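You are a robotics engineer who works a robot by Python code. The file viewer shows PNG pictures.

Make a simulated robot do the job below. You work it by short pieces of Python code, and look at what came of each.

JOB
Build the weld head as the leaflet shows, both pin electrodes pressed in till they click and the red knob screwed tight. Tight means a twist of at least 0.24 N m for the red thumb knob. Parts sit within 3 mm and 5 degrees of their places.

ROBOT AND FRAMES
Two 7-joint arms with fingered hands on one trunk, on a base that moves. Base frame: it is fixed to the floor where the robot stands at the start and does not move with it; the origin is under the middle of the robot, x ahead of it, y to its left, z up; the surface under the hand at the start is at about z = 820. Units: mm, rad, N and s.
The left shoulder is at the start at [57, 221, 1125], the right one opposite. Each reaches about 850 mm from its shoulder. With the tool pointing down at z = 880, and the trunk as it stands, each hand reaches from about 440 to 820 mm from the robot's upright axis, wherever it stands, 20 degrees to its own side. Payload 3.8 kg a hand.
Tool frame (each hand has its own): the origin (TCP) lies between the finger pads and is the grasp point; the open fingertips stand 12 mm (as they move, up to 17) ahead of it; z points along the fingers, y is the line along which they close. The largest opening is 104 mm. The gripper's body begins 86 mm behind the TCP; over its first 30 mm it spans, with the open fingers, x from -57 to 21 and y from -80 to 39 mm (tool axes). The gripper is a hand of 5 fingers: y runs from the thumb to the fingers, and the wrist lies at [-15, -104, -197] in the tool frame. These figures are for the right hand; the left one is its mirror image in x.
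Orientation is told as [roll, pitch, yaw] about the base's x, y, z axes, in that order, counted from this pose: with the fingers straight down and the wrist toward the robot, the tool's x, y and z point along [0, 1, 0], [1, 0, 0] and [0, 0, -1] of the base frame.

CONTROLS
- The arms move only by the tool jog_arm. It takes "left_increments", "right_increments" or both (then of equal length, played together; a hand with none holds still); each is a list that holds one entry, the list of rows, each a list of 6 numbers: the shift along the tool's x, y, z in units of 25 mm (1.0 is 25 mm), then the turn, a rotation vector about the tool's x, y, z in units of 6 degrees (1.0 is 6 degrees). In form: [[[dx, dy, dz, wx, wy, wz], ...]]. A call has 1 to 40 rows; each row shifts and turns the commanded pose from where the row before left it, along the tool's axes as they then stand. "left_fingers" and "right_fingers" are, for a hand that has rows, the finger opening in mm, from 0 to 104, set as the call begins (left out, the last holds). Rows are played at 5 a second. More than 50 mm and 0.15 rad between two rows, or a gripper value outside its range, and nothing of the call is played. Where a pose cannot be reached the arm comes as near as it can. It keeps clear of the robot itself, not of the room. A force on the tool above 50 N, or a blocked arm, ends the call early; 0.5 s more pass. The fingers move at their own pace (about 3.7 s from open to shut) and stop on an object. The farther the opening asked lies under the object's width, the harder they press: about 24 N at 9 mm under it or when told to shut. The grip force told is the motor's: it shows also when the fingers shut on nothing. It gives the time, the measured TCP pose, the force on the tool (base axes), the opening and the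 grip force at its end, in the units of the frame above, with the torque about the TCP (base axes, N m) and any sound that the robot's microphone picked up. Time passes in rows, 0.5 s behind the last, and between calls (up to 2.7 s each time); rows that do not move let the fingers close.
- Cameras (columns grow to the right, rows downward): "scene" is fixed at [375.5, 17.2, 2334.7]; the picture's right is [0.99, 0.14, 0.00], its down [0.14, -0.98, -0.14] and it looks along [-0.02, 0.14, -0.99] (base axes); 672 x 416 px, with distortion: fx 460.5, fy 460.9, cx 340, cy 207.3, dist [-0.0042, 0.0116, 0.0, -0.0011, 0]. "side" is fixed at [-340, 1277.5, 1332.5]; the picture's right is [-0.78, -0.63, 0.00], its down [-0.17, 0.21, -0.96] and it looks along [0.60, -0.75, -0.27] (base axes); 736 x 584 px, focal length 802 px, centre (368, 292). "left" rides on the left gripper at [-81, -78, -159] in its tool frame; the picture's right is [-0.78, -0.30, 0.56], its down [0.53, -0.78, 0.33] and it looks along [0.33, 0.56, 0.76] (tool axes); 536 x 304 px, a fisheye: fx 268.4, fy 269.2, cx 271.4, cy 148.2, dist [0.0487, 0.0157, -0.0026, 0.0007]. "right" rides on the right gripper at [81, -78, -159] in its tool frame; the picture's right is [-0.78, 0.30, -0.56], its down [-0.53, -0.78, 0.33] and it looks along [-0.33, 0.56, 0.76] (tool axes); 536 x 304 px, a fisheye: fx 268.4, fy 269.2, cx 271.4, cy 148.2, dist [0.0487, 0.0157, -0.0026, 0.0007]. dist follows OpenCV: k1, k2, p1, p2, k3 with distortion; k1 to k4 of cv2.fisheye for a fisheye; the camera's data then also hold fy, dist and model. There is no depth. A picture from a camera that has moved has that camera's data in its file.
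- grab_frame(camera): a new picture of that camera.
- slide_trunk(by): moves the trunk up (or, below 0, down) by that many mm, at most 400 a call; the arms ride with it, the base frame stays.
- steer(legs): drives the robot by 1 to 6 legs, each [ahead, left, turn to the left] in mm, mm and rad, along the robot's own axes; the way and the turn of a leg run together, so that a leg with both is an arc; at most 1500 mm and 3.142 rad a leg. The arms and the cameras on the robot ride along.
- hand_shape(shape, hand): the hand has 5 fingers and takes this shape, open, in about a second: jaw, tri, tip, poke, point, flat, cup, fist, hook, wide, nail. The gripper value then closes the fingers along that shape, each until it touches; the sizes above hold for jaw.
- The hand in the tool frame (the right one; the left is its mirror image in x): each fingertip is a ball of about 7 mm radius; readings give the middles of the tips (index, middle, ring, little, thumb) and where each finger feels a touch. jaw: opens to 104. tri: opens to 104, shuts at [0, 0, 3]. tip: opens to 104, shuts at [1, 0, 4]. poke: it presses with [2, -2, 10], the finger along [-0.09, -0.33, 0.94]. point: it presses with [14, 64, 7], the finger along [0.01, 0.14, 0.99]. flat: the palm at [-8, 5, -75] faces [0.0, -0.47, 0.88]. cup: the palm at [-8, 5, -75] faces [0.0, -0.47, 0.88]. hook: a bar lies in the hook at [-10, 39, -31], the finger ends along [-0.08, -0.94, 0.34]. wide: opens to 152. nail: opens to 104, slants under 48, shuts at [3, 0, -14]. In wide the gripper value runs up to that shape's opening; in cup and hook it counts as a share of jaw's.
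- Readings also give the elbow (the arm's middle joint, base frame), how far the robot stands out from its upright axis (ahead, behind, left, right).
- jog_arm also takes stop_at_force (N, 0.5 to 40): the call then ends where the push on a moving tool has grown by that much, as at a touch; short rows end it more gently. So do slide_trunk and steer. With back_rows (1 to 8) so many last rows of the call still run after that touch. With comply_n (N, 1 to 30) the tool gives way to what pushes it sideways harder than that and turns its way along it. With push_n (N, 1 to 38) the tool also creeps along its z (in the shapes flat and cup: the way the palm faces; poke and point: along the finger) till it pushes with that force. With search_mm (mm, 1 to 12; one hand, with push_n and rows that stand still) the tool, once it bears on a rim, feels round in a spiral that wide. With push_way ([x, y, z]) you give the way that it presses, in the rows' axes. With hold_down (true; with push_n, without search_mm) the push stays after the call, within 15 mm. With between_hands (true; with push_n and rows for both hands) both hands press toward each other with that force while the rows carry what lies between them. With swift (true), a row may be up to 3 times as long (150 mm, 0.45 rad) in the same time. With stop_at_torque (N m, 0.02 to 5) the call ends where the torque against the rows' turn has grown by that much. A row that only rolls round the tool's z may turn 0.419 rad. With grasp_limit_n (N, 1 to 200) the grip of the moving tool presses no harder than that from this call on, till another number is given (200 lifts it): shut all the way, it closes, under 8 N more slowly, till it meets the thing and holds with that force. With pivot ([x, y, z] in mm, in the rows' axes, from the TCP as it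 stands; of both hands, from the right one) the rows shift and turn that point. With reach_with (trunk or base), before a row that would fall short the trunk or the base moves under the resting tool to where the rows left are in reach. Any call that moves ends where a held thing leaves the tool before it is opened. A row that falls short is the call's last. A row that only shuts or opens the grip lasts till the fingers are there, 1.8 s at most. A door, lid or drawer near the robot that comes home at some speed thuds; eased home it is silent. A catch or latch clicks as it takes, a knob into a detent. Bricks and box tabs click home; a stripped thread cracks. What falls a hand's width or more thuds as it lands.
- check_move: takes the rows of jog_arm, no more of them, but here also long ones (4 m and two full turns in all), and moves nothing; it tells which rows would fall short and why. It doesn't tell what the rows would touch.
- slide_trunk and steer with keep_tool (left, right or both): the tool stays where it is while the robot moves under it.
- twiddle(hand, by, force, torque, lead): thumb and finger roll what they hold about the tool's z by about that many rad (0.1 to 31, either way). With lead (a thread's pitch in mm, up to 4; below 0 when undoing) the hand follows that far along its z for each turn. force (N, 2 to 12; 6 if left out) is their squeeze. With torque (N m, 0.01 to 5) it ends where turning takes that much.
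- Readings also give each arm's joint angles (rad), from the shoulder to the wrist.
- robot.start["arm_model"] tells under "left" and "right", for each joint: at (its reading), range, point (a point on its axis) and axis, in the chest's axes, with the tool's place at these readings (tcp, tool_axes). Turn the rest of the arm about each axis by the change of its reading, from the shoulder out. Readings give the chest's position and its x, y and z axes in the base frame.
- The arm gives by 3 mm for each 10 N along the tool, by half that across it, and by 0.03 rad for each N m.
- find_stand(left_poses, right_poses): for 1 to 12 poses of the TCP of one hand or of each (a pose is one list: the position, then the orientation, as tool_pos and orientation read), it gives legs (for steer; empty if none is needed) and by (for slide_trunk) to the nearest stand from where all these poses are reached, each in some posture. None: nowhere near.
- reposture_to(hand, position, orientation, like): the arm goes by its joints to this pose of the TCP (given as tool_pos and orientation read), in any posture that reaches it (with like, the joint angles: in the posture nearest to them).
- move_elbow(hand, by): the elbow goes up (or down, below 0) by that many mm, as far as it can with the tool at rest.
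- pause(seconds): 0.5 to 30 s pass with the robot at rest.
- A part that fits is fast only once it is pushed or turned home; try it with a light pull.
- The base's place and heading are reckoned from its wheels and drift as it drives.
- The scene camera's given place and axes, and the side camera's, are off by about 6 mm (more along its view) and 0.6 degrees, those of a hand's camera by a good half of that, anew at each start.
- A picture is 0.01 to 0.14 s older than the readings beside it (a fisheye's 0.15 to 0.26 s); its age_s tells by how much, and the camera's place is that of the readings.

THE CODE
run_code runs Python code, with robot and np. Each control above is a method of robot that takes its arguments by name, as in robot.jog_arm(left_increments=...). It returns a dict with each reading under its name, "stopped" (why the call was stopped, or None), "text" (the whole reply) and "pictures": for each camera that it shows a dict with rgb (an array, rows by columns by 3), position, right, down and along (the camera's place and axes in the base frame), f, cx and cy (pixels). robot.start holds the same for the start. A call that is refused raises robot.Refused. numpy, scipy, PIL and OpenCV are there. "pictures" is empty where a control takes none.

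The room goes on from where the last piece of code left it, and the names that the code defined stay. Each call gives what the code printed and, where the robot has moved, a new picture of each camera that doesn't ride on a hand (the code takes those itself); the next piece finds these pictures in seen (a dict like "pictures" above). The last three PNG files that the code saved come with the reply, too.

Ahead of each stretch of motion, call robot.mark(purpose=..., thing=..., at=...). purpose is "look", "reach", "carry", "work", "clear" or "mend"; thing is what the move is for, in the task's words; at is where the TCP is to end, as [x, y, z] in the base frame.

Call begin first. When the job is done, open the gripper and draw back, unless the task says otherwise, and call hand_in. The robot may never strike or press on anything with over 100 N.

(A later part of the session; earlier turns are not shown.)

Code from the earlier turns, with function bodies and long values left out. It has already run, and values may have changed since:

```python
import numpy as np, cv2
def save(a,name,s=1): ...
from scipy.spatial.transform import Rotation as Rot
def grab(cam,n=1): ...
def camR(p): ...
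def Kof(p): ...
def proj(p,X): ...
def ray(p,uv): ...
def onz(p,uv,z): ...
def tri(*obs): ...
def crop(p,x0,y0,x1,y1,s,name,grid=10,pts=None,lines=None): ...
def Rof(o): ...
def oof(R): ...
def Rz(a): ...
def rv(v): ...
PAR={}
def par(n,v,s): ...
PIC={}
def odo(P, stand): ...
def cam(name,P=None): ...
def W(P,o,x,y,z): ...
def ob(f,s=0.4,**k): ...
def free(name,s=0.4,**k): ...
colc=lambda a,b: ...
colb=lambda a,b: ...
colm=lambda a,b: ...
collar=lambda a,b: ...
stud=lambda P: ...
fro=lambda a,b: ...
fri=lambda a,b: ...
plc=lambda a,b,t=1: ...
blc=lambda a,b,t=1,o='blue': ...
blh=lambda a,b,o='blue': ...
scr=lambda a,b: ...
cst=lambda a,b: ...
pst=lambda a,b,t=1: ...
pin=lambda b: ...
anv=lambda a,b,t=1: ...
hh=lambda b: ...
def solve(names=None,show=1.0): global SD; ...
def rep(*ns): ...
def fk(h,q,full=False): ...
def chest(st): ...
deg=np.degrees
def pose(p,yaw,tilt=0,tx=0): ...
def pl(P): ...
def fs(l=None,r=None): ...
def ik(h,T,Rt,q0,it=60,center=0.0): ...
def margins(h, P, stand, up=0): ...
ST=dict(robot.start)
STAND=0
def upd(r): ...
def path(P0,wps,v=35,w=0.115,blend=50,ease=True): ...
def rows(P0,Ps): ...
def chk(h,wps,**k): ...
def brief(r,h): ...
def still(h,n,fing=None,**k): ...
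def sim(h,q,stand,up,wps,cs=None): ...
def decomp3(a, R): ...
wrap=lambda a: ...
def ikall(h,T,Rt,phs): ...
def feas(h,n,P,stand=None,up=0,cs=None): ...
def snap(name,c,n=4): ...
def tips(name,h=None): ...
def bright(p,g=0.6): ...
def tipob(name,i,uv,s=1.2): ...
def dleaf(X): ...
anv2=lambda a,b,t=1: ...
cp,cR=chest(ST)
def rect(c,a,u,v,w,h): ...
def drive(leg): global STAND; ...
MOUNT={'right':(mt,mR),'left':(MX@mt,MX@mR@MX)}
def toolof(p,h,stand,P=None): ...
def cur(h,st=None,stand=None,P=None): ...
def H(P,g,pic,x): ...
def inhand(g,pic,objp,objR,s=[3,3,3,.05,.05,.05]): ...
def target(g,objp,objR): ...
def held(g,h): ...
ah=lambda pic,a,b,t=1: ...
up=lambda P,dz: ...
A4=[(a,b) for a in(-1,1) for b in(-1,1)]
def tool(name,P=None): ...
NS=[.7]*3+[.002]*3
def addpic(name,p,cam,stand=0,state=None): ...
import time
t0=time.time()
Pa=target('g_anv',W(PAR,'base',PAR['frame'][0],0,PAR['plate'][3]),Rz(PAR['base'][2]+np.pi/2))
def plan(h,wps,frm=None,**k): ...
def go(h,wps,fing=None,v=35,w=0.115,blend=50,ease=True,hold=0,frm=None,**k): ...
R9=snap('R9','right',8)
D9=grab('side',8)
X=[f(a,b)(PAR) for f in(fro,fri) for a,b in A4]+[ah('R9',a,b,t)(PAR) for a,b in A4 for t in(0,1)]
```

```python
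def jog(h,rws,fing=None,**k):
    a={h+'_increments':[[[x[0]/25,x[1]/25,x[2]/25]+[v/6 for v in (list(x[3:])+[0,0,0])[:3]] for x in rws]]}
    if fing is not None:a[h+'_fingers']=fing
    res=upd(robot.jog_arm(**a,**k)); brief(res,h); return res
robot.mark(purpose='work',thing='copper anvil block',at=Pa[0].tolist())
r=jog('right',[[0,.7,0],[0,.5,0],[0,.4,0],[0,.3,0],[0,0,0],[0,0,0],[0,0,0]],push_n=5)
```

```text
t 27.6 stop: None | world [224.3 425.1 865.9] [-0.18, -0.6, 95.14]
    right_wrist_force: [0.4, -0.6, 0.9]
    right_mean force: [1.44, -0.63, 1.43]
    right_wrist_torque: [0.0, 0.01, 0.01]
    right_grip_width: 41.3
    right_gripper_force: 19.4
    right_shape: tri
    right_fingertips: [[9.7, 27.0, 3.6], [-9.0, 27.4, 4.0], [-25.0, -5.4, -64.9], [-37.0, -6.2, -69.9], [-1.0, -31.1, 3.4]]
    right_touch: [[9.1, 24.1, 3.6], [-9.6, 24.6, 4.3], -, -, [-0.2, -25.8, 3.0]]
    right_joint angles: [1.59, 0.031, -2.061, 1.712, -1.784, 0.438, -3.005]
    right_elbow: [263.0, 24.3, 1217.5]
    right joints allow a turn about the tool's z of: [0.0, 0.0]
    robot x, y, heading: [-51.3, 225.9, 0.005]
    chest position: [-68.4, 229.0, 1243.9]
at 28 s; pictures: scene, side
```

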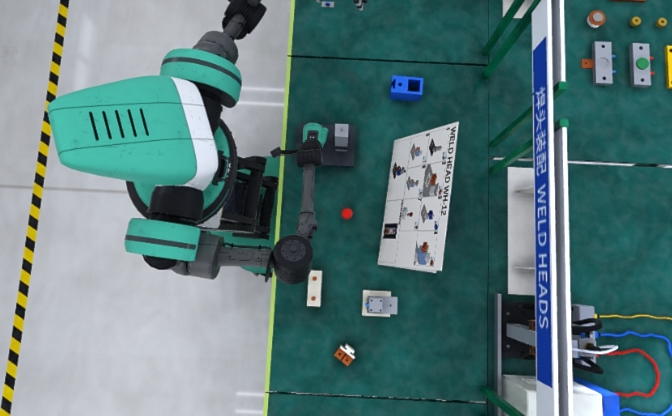

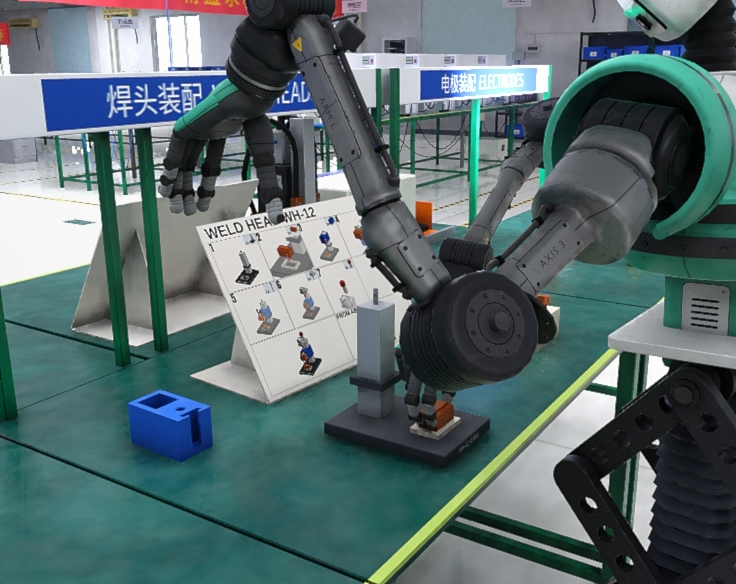

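```python
R10=snap('R10','right',8); D10=grab('side',8);addpic('D10',D10,'side',STAND,dict(ST))
X=[f(a,b)(PAR) for f in(fro,fri) for a,b in A4]+[ah('R10',a,b,t)(PAR) for a,b in A4 for t in(0,1)]
crop(bright(R10,.6),205,145,305,260,10,'a.png',10,proj(cam('R10'),X))
crop(bright(D10,.7),400,390,470,445,14,'b.png',10,proj(cam('D10'),X))
```

```text
at 28 s; pictures: a.png, b.png
```

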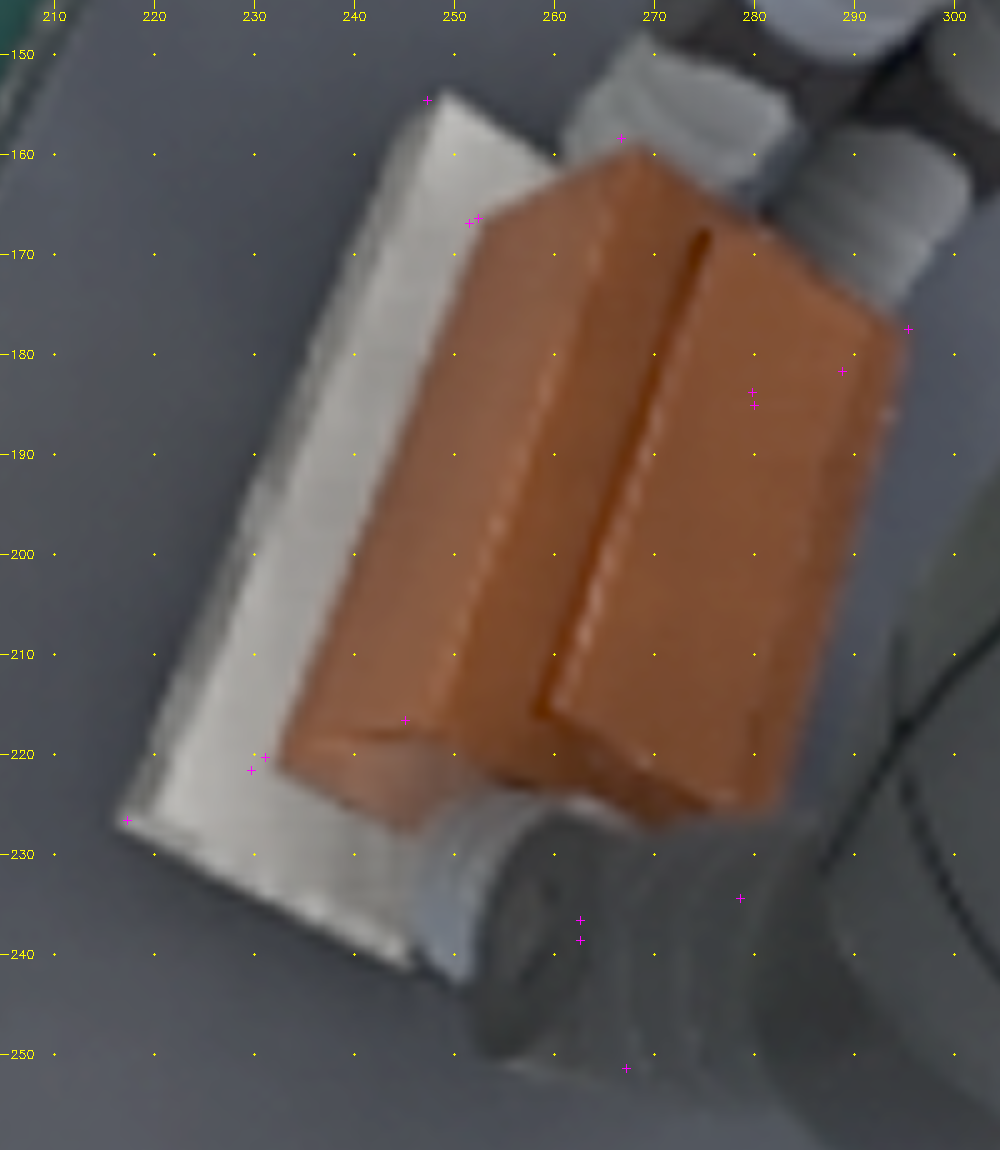

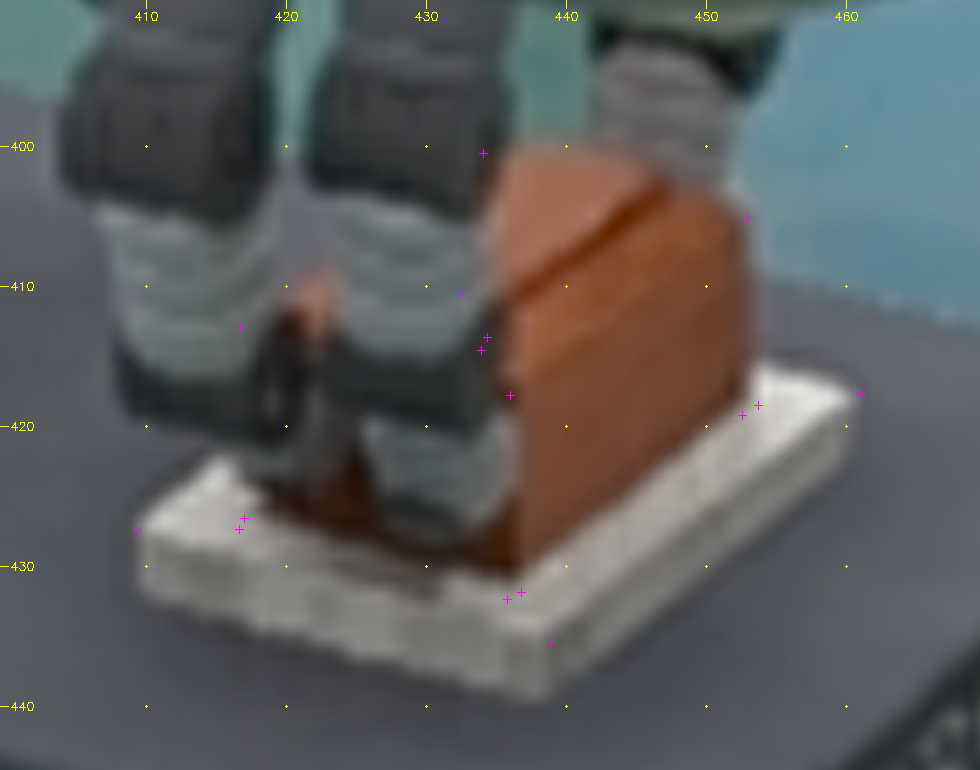

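```python
r=still('right',4,push_n=9,search_mm=2)
```

```text
t 30.8 stop: stopped in row 4 (right hand): it sank and bears again, or is held from two sides; the commanded pose is now the measured one | world [225.2 424.5 861.4] [-0.71, -0.84, 94.87]
    right_wrist_force: [-0.3, 1.8, -1.0]
    right_mean force: [-0.03, -0.04, 1.88]
    right_wrist_torque: [-0.04, -0.03, 0.01]
    right_grip_width: 41.2
    right_gripper_force: 20.3
    right_shape: tri
    right_fingertips: [[9.7, 27.0, 3.6], [-7.9, 29.2, 4.4], [-25.0, -5.4, -64.9], [-37.0, -6.2, -69.9], [-1.0, -31.1, 3.4]]
    right_touch: [[8.9, 23.7, 3.7], [-8.3, 23.4, 3.9], -, -, [-1.7, -25.6, 3.8]]
    right_joint angles: [1.576, 0.033, -2.07, 1.709, -1.831, 0.428, -2.976]
    right_elbow: [265.5, 24.2, 1213.3]
    right joints allow a turn about the tool's z of: [0.0, 0.0]
    the right tool went since the first touch: [1.2, -0.3, -6.0]
    robot x, y, heading: [-51.3, 225.9, 0.005]
    chest position: [-68.4, 229.3, 1243.8]
    stopped in row 4 (right hand): it sank and bears again, or is held from two sides; the commanded pose is now the measured one
at 31 s; pictures: scene, side
```

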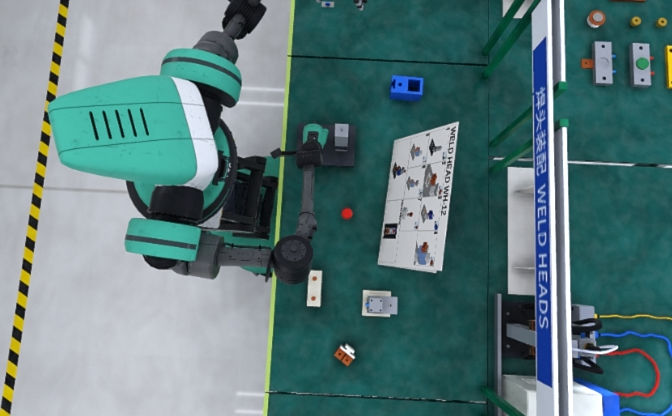

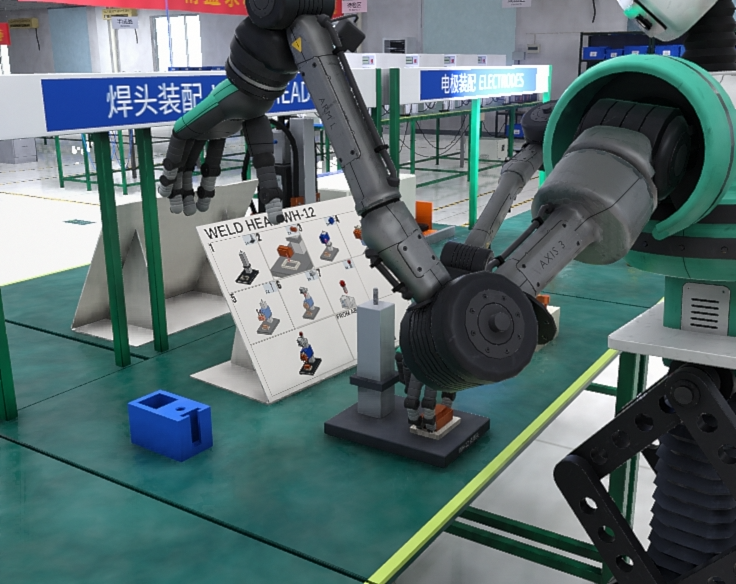

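```python
LP2=[('blueover',pose([284,430,1085],-84.5,15)),('bluepl',pose([284,430,940],-84.5,15)),('holdpk',pose([428,-240,845],-31)),('holdover',pose([226,424,1010],-84.5)),('holdpl',pose([226,424,940],-84.5)),('pin1',pose([305,-13,895],-45)),('pin2',pose([311,-72,895],-45)),('pinup',pose([305,-13,990],-45)),('pinover',pose([226,424,1030],-45)),('pinpl',pose([226,424,950],-45)),('cylpk',pose([501,-65,915],-85)),('cylup',pose([501,-65,1010],-85)),('cylover',pose([278,429,1120],-84.5)),('cylpl',pose([278,429,1035],-84.5)),('knob',pose([376,207,870],-60)),('knobpl',pose([324,434,1090],-60))]
for stand in ((-50,30,-.1),(-50,90,-.25)):
    print(stand)
    for n,P in LP2: feas('left',n,P,stand,0)
    feas('right','park',pose([280,-400,1100],10),(0,0,0))
print(fs([P for n,P in LP2 if n in('blueover','bluepl','holdpk','holdover','holdpl','pin1','pin2','pinover','cylpk','cylover','knob','knobpl')]))
R11=snap('R11','right',8); D11=grab('side',8);addpic('D11',D11,'side',STAND,dict(ST))
crop(bright(R11,.6),205,145,305,260,7,'a.png',10)
crop(bright(D11,.7),400,390,470,445,10,'b.png',10)
```

```text
(-50, 30, -0.1)
   l blueover 371 swivel 40 70 best 60 0.37 [-0.75, 1.01, 1.21, 2.06, 1.96, -1.64, -1.35] elbow(chest) [ -43.  483. -103.]
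   l bluepl 385 swivel 30 160 best 60 0.49 [-0.66, 0.81, 0.83, 2.0, 1.69, -1.49, -1.59] elbow(chest) [ -59.  447. -159.]
   l holdpk 581 swivel 20 120 best 70 0.17 [1.12, -0.23, -1.52, 0.93, 0.56, -0.97, 0.95] elbow(chest) [ 290.  125. -119.]
   l holdover 366 swivel 50 70 best 60 0.23 [-0.72, 0.88, 1.04, 2.08, 1.86, -1.78, -1.31] elbow(chest) [ -60.  462. -135.]
   l holdpl 379 swivel 40 80 best 60 0.3 [-0.68, 0.79, 0.86, 2.03, 1.71, -1.71, -1.43] elbow(chest) [ -65.  445. -158.]
   l pin1 335 swivel -20 140 best 0 0.31 [-0.04, 0.02, -0.51, 2.2, 0.08, -1.47, -0.16] elbow(chest) [  55.  212. -293.]
   l pin2 373 swivel -20 150 best 10 0.46 [0.17, 0.06, -0.72, 2.05, 0.09, -1.45, 0.09] elbow(chest) [ 112.  220. -284.]
   l pinup 305 swivel -20 150 best 0 0.2 [0.15, -0.09, -0.52, 2.32, 0.08, -1.8, -0.13] elbow(chest) [ 108.  181. -282.]
   l pinover 308 swivel 30 70 best 40 0.21 [-0.52, 0.56, 1.14, 2.3, 1.56, -1.79, -0.73] elbow(chest) [ -64.  399. -208.]
   l pinpl 322 swivel 20 70 best 40 0.26 [-0.55, 0.4, 0.99, 2.25, 1.38, -1.68, -0.92] elbow(chest) [ -81.  358. -229.]
   l cylpk 563 swivel -10 130 best 90 0.69 [1.41, 0.29, -1.62, 1.07, 1.89, -0.87, -0.79] elbow(chest) [324. 275. -47.]
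   l cylup 549 swivel -10 130 best 90 0.74 [1.56, 0.33, -1.57, 1.17, 1.91, -0.99, -0.67] elbow(chest) [325. 289.  -2.]
   l cylover 410 swivel 50 70 best 60 0.16 [-0.59, 1.2, 1.1, 1.9, 2.06, -1.85, -1.13] elbow(chest) [  5. 503. -75.]
   l cylpl 403 swivel 50 70 best 70 0.34 [-0.81, 1.14, 1.05, 1.93, 1.99, -1.65, -1.3] elbow(chest) [-23. 497. -79.]
   l knob 384 swivel -20 110 best 30 0.51 [0.0, 0.47, 0.03, 2.01, 0.94, -1.43, -0.72] elbow(chest) [  69.  355. -259.]
   l knobpl 405 swivel 40 70 best 60 0.4 [-0.55, 1.15, 1.01, 1.92, 1.86, -1.6, -0.84] elbow(chest) [  2. 497. -91.]
   r park 267 NONE [-0.03, 0.57, 0.97, 2.45, -1.96, 2.05, 3.03]
(-50, 90, -0.25)
   l blueover 313 swivel 40 60 best 50 0.23 [-0.7, 0.76, 1.3, 2.28, 1.89, -1.73, -1.18] elbow(chest) [ -77.  443. -152.]
   l bluepl 329 swivel 30 70 best 50 0.29 [-0.69, 0.5, 0.95, 2.22, 1.55, -1.59, -1.5] elbow(chest) [-103.  381. -200.]
   l holdpk 601 swivel 40 110 best 80 0.1 [1.21, -0.3, -1.63, 0.72, 0.69, -0.91, 1.04] elbow(chest) [292. 106. -96.]
   l holdover 307 swivel 50 70 best 60 0.21 [-0.89, 0.65, 1.19, 2.3, 1.86, -1.73, -1.21] elbow(chest) [-121.  420. -144.]
   l holdpl 323 swivel 40 70 best 60 0.27 [-0.86, 0.57, 0.99, 2.25, 1.68, -1.66, -1.35] elbow(chest) [-126.  399. -164.]
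   l pin1 343 swivel -20 140 best 0 0.35 [-0.01, 0.01, -0.56, 2.17, -0.04, -1.46, 0.0] elbow(chest) [  62.  207. -292.]
   l pin2 388 swivel -20 150 best 20 0.52 [0.32, 0.14, -0.83, 1.99, 0.08, -1.45, 0.37] elbow(chest) [ 151.  240. -271.]
   l pinup 314 swivel -10 160 best 20 0.23 [0.36, 0.17, -0.68, 2.28, 0.2, -1.76, 0.3] elbow(chest) [ 163.  251. -264.]
   l pinover 248 NONE [-0.46, 0.28, 1.27, 2.52, 1.49, -1.94, -0.67]
   l pinpl 265 swivel 20 60 best 30 0.06 [-0.51, 0.07, 1.11, 2.46, 1.26, -1.81, -0.93] elbow(chest) [ -91.  269. -258.]
   l cylpk 556 swivel -20 130 best 90 0.76 [1.41, 0.36, -1.62, 1.12, 1.81, -0.81, -0.63] elbow(chest) [320. 295. -47.]
   l cylup 542 swivel -10 130 best 90 0.8 [1.56, 0.4, -1.57, 1.22, 1.83, -0.94, -0.52] elbow(chest) [320. 308.  -2.]
   l cylover 353 swivel 50 60 best 60 0.22 [-0.87, 1.01, 1.41, 2.13, 2.1, -1.78, -0.99] elbow(chest) [-57. 483. -89.]
   l cylpl 345 swivel 50 70 best 60 0.29 [-0.79, 0.86, 1.15, 2.16, 1.9, -1.72, -1.14] elbow(chest) [ -73.  460. -128.]
   l knob 352 swivel -20 110 best 10 0.38 [-0.09, 0.14, 0.2, 2.13, 0.67, -1.57, -0.78] elbow(chest) [  44.  268. -289.]
   l knobpl 348 swivel 40 70 best 60 0.33 [-0.82, 0.96, 1.3, 2.15, 1.86, -1.56, -0.71] elbow(chest) [ -61.  476. -104.]
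   r park 267 NONE [-0.03, 0.57, 0.97, 2.45, -1.96, 2.05, 3.03]
legs: [[0.0, -150.0, 0.0], [0.0, 0.0, -0.262]]
by: -200.0
at 31 s; pictures: scene, side, a.png, b.png
```

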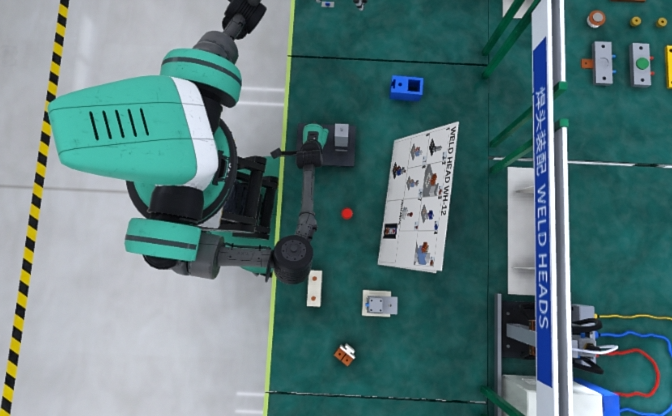

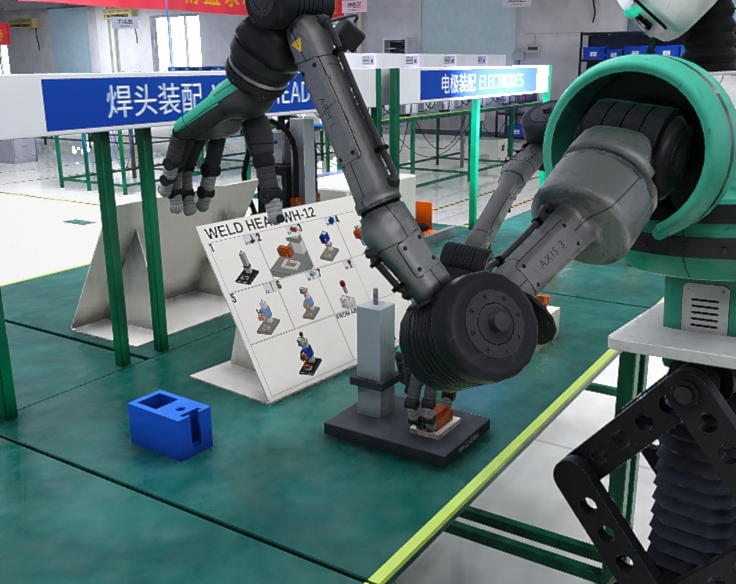

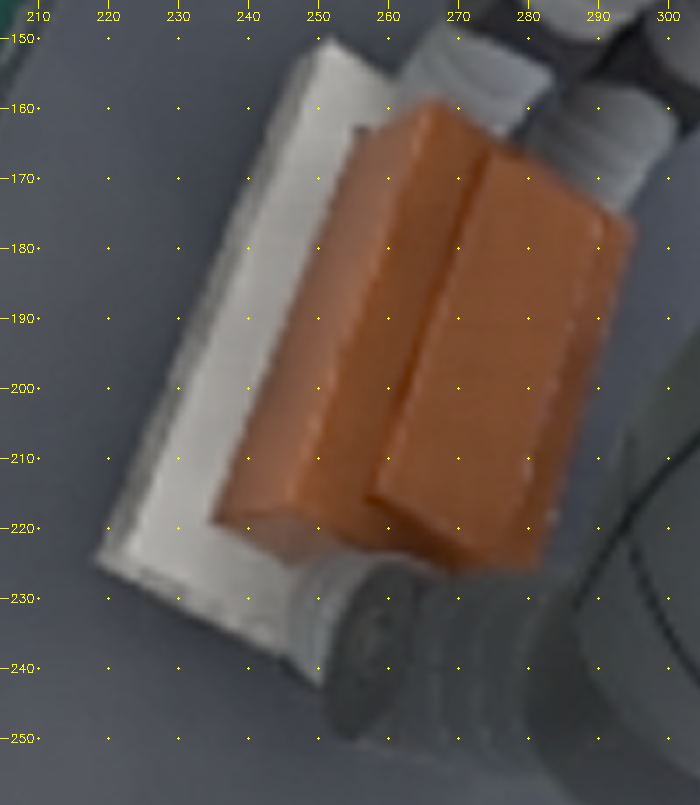

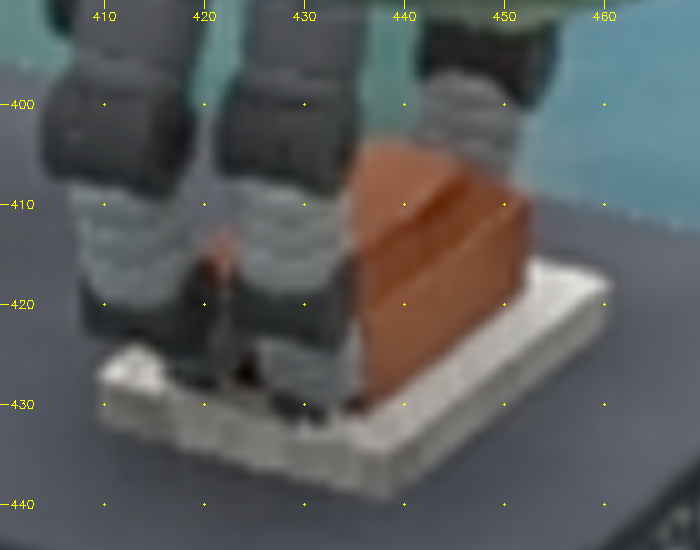

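```python
def best(h,P,stand):
    x,y,a=stand; c=np.array([x,y,0])+Rz(a)@cp; CR=Rz(a)@cR
    d,res=ikall(h,CR.T@(P[0]-c),CR.T@P[1],range(10,111,20))
    return min(max([r[2] for r in res]),(615-d)/150) if res else -1
sel=[P for n,P in LP2 if n in('blueover','holdpk','holdover','pinup','pinover','cylpk','cylover')]
out=[]
for x in(-110,-80,-50,-20):
    for y in(-80,-40,0,40):
        for a in(-.2,-.1,0,.1):
            m=[best('left',P,(x,y,a)) for P in sel];out.append((min(m),np.mean(m),x,y,a,np.round(m,2).tolist()))
out.sort(key=lambda o:-o[0]-o[1])
for o in out[:8]:print(o)
print('red thing',onz(cam('D0'),[(545,260)],819))
p,R=cur('right')
park=pose([330,-200,1080],10)
chk('right',[(p+[0,0,40],R),pose([225,300,990],80),park])
chk('left',[pose([470,658,970],-86.8,15),pose([495,659,865],-86.8,15)])
```

```text
(np.float64(0.22346005510648181), np.float64(0.2590000892896549), -80, 0, -0.1, [0.22, 0.24, 0.29, 0.23, 0.37, 0.23, 0.24])
(np.float64(0.18073873452688693), np.float64(0.26700015279187517), -50, -40, 0.1, [0.42, 0.19, 0.29, 0.23, 0.36, 0.2, 0.18])
(np.float64(0.17193145649259378), np.float64(0.26540094314150625), -80, -40, -0.1, [0.18, 0.41, 0.28, 0.17, 0.35, 0.3, 0.17])
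(np.float64(0.1541598410097845), np.float64(0.2772651285057523), -80, -40, 0, [0.43, 0.27, 0.29, 0.25, 0.37, 0.15, 0.18])
(np.float64(0.16084417445171711), np.float64(0.26240369452468665), -50, 0, 0, [0.28, 0.16, 0.34, 0.21, 0.34, 0.27, 0.24])
(np.float64(0.15020436104953117), np.float64(0.26775524099632725), -50, -40, 0, [0.27, 0.32, 0.28, 0.15, 0.34, 0.34, 0.18])
(np.float64(0.12685952341682594), np.float64(0.27739104773450474), -20, -40, 0.1, [0.41, 0.24, 0.27, 0.13, 0.33, 0.39, 0.17])
(np.float64(0.11764161700643272), np.float64(0.2701324852310268), -80, -80, 0, [0.37, 0.42, 0.23, 0.21, 0.34, 0.21, 0.12])
red thing [[ 591.  -640.9  819. ]]
23 rows: right hand would fall short: row 12, 18, 20 (row 12: joint 4 at its end (1 is at the shoulder); short by 12.0 mm and 0.035 rad; another posture of the arm reaches the last pose; with reach_with the robot looks for a place from which the rows are in reach)
right fingertips at the last pose, as now bent (base frame): [[358.0, -191.0, 1071.0], [362.0, -208.0, 1071.0], [331.0, -231.0, 1140.0], [332.0, -243.0, 1145.0], [301.0, -211.0, 1072.0]]
19 rows: every row is in reach
left fingertips at the last pose, as now bent (base frame): [[495.0, 594.0, 863.0], [512.0, 594.0, 866.0], [527.0, 594.0, 875.0], [536.0, 598.0, 897.0], [494.0, 712.0, 865.0]]
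at 31 s; pictures: scene, side
```

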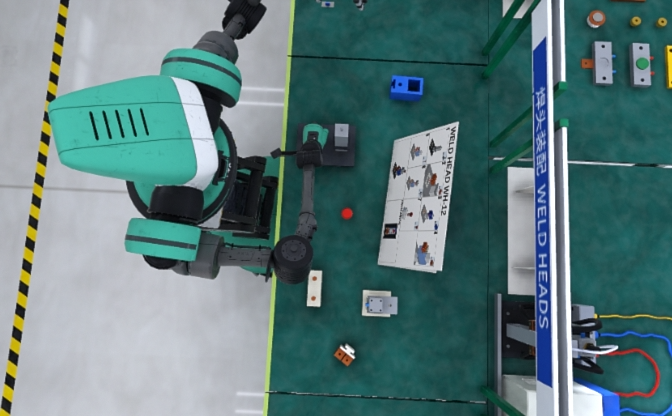

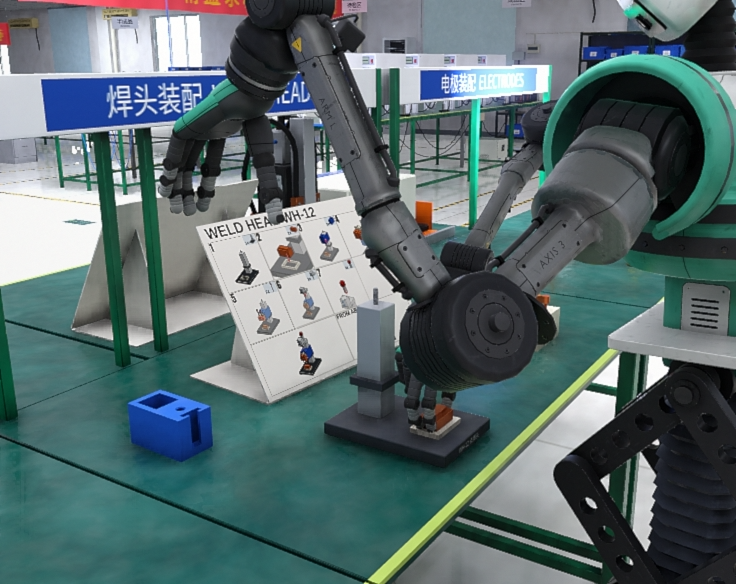

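```python
p,R=cur('right')
park=pose([390,-210,1080],-15)
wr=[(p+[0,0,45],R),pose([250,300,985],70),pose([410,40,1040],15),park]
rr=plan('right',wr,v=38,w=.12,blend=45)
wl=[pose([462,657,960],-86.8,22)]
rl=plan('left',wl,v=30,w=.08)
n=max(len(rr),len(rl)); rr+= [[0.]*6]*(n-len(rr)); rl=[[0.]*6]*(n-len(rl))+rl
t=robot.check_move(right_increments=[rr],left_increments=[rl])['text'];print(n,t)
if t.startswith('every'):
    robot.mark(purpose='clear',thing='copper anvil block',at=park[0].tolist())
    r=still('right',1,fing=64)
    robot.mark(purpose='reach',thing='blue slide',at=[501,659,864])
    r=upd(robot.jog_arm(right_increments=[rr],left_increments=[rl],left_fingers=84)); brief(r,'right'); brief(r,'left')
```

```text
22 every row is in reach
left fingertips at the last pose, as now bent (base frame): [[462.0, 592.0, 957.0], [478.0, 592.0, 962.0], [492.0, 592.0, 972.0], [499.0, 595.0, 996.0], [461.0, 710.0, 960.0]]
right fingertips at the last pose, as now bent (base frame): [[421.0, -213.0, 1071.0], [418.0, -230.0, 1071.0], [380.0, -238.0, 1140.0], [376.0, -249.0, 1145.0], [361.0, -208.0, 1072.0]]
t 32.3 stop: None | world [226.3 424.5 859.5] [-0.81, -0.98, 94.81]
    right_wrist_force: [-0.1, -0.1, -0.3]
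    right_mean force: [-0.26, 0.28, -0.01]
    right_wrist_torque: [0.0, -0.03, 0.02]
    right_grip_width: 64.0
    right_gripper_force: 0.0
    right_shape: tri
    right_fingertips: [[8.9, 39.0, 3.3], [-7.9, 39.0, 3.6], [-25.6, -7.2, -55.9], [-35.6, -8.3, -61.7], [-0.2, -40.6, 2.8]]
    right_joint angles: [1.574, 0.033, -2.07, 1.707, -1.833, 0.424, -2.978]
    right_elbow: [263.0, 26.2, 1212.0]
    right joints allow a turn about the tool's z of: [0.0, 0.0]
    robot x, y, heading: [-51.3, 225.9, 0.005]
    chest position: [-68.6, 229.1, 1243.9]
t 37.8 stop: None | world [ 392.  -209.1 1074.6] [0.42, 0.04, -15.11]
    right_wrist_force: [-0.2, 0.7, -0.3]
    right_wrist_torque: [-0.01, -0.01, -0.01]
    right_grip_width: 63.9
    right_gripper_force: 0.1
    right_shape: tri
    right_fingertips: [[8.9, 39.0, 3.3], [-7.9, 39.0, 3.6], [-25.6, -7.2, -55.9], [-35.6, -8.3, -61.7], [-0.2, -40.6, 2.8]]
    right_joint angles: [2.096, 1.688, -1.918, 2.021, -1.944, 1.173, -2.475]
    right_elbow: [-30.2, -285.3, 1229.4]
    left joints allow a turn about the tool's z of: [1.571, -5.585]
    right joints allow a turn about the tool's z of: [5.585, -0.349]
    robot x, y, heading: [-51.3, 225.9, 0.005]
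    chest position: [-68.4, 229.0, 1242.6]
t 37.8 stop: None | world [464.5 655.8 960.2] [21.71, 0.3, -86.57]
    left_wrist_force: [-0.6, -0.2, -0.5]
    left_wrist_torque: [-0.01, -0.03, 0.02]
    left_grip_width: 83.8
    left_gripper_force: 0.3
    left_shape: jaw
    left_fingertips: [[-6.7, 48.9, 3.5], [10.8, 49.3, 4.1], [26.9, 49.9, -0.3], [43.0, 49.9, -15.5], [0.5, -49.8, 3.0]]
    left_joint angles: [0.548, 0.881, -0.08, 1.295, 1.511, -1.536, -1.737]
    left_elbow: [84.8, 675.4, 1090.9]
    left joints allow a turn about the tool's z of: [1.571, -5.585]
    right joints allow a turn about the tool's z of: [5.585, -0.349]
    robot x, y, heading: [-51.3, 225.9, 0.005]
    chest position: [-68.4, 229.0, 1242.6]
at 38 s; pictures: scene, side
```

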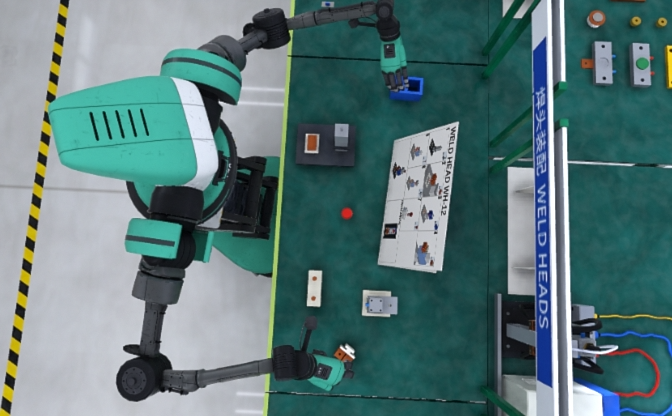

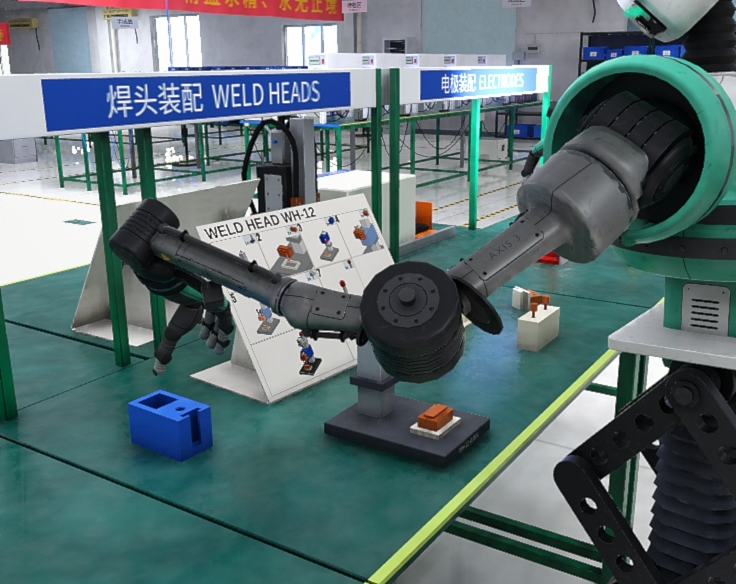

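```python
L12=snap('L12','left',8);R12=snap('R12','right',8); D12=grab('side',12);addpic('D12',D12,'side',STAND,dict(ST))
X=[f(a,b)(PAR) for f in(blc,blh) for a,b in A4]+[blc(a,b,0)(PAR) for a,b in A4]+list(tips('L12'))
crop(bright(L12,.8),0,0,536,304,2.5,'a.png',20,proj(cam('L12'),X))
crop(bright(L12,.8),225,120,365,295,7,'b.png',10,proj(cam('L12'),X))
crop(bright(R12,.8),0,0,536,304,2.5,'c.png',20)
```

```text
at 38 s; pictures: a.png, b.png, c.png
```

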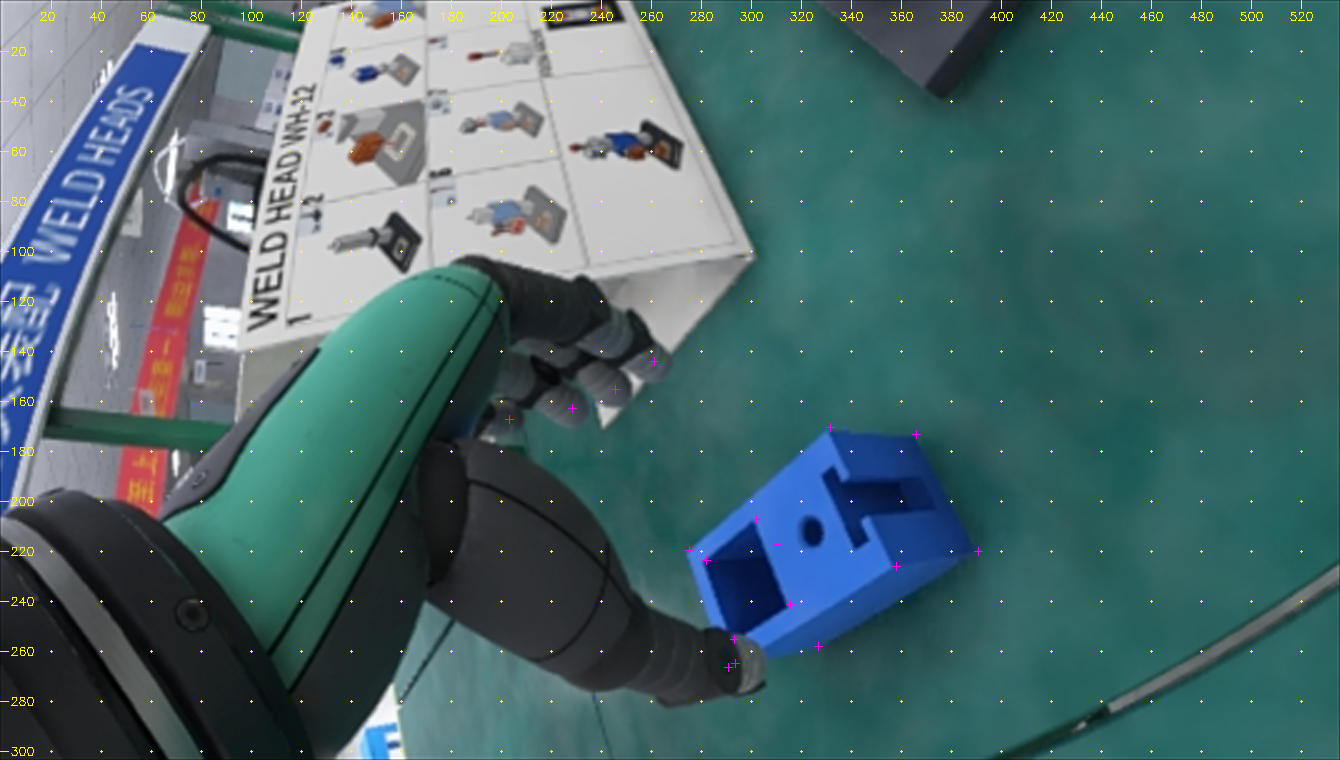

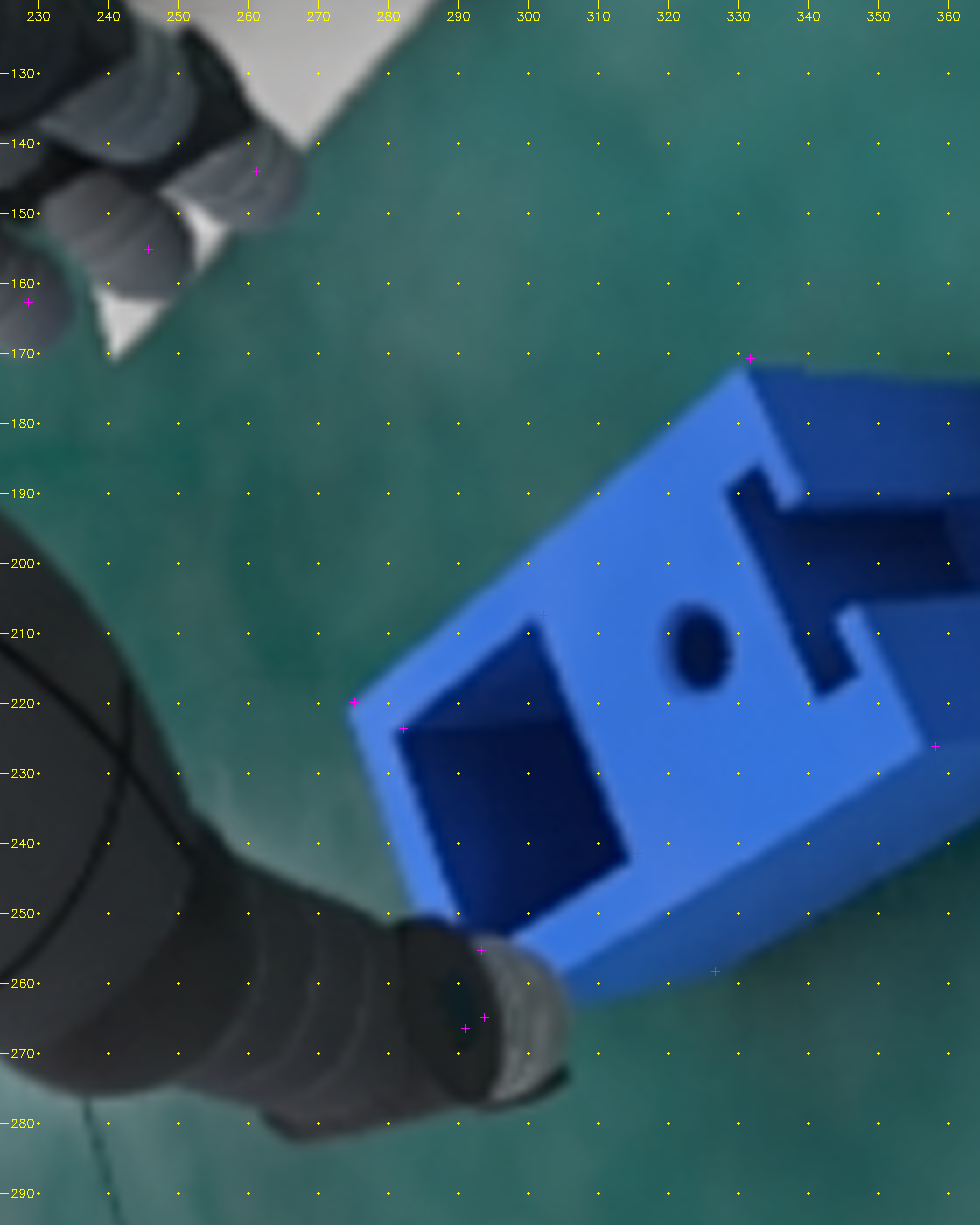

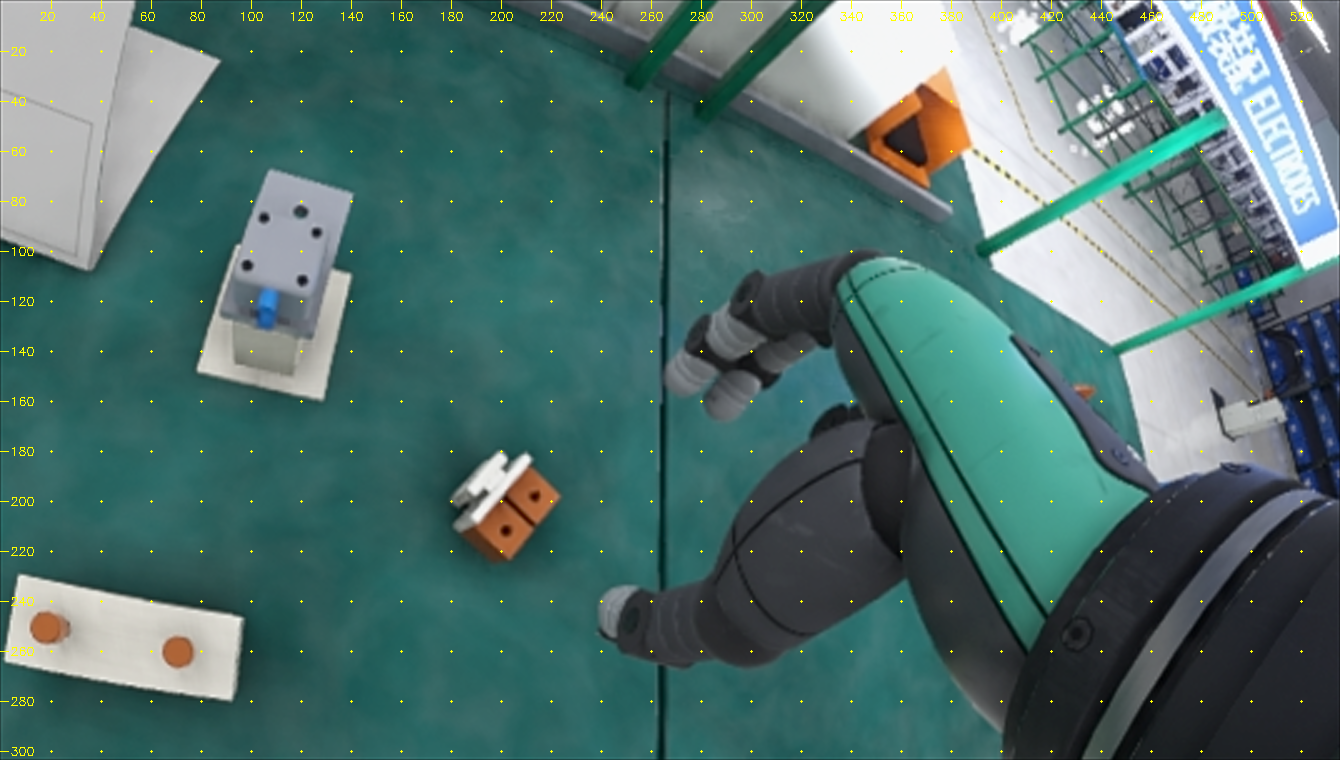

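```python
crop(bright(L12,.7),310,160,400,240,11,'a.png',10)
a=crop(bright(R12,.8),172,172,232,232,11,None,10);b=crop(bright(D12,.8),505,278,565,338,11,None,10)
save(np.hstack([a,b]),'b.png')
a=crop(bright(R12,.9),25,60,150,165,7,None,10);b=crop(bright(R12,.9),0,222,125,287,7,None,10)
save(np.vstack([a,b]),'c.png')
```

```text
at 38 s; pictures: a.png, b.png, c.png
```

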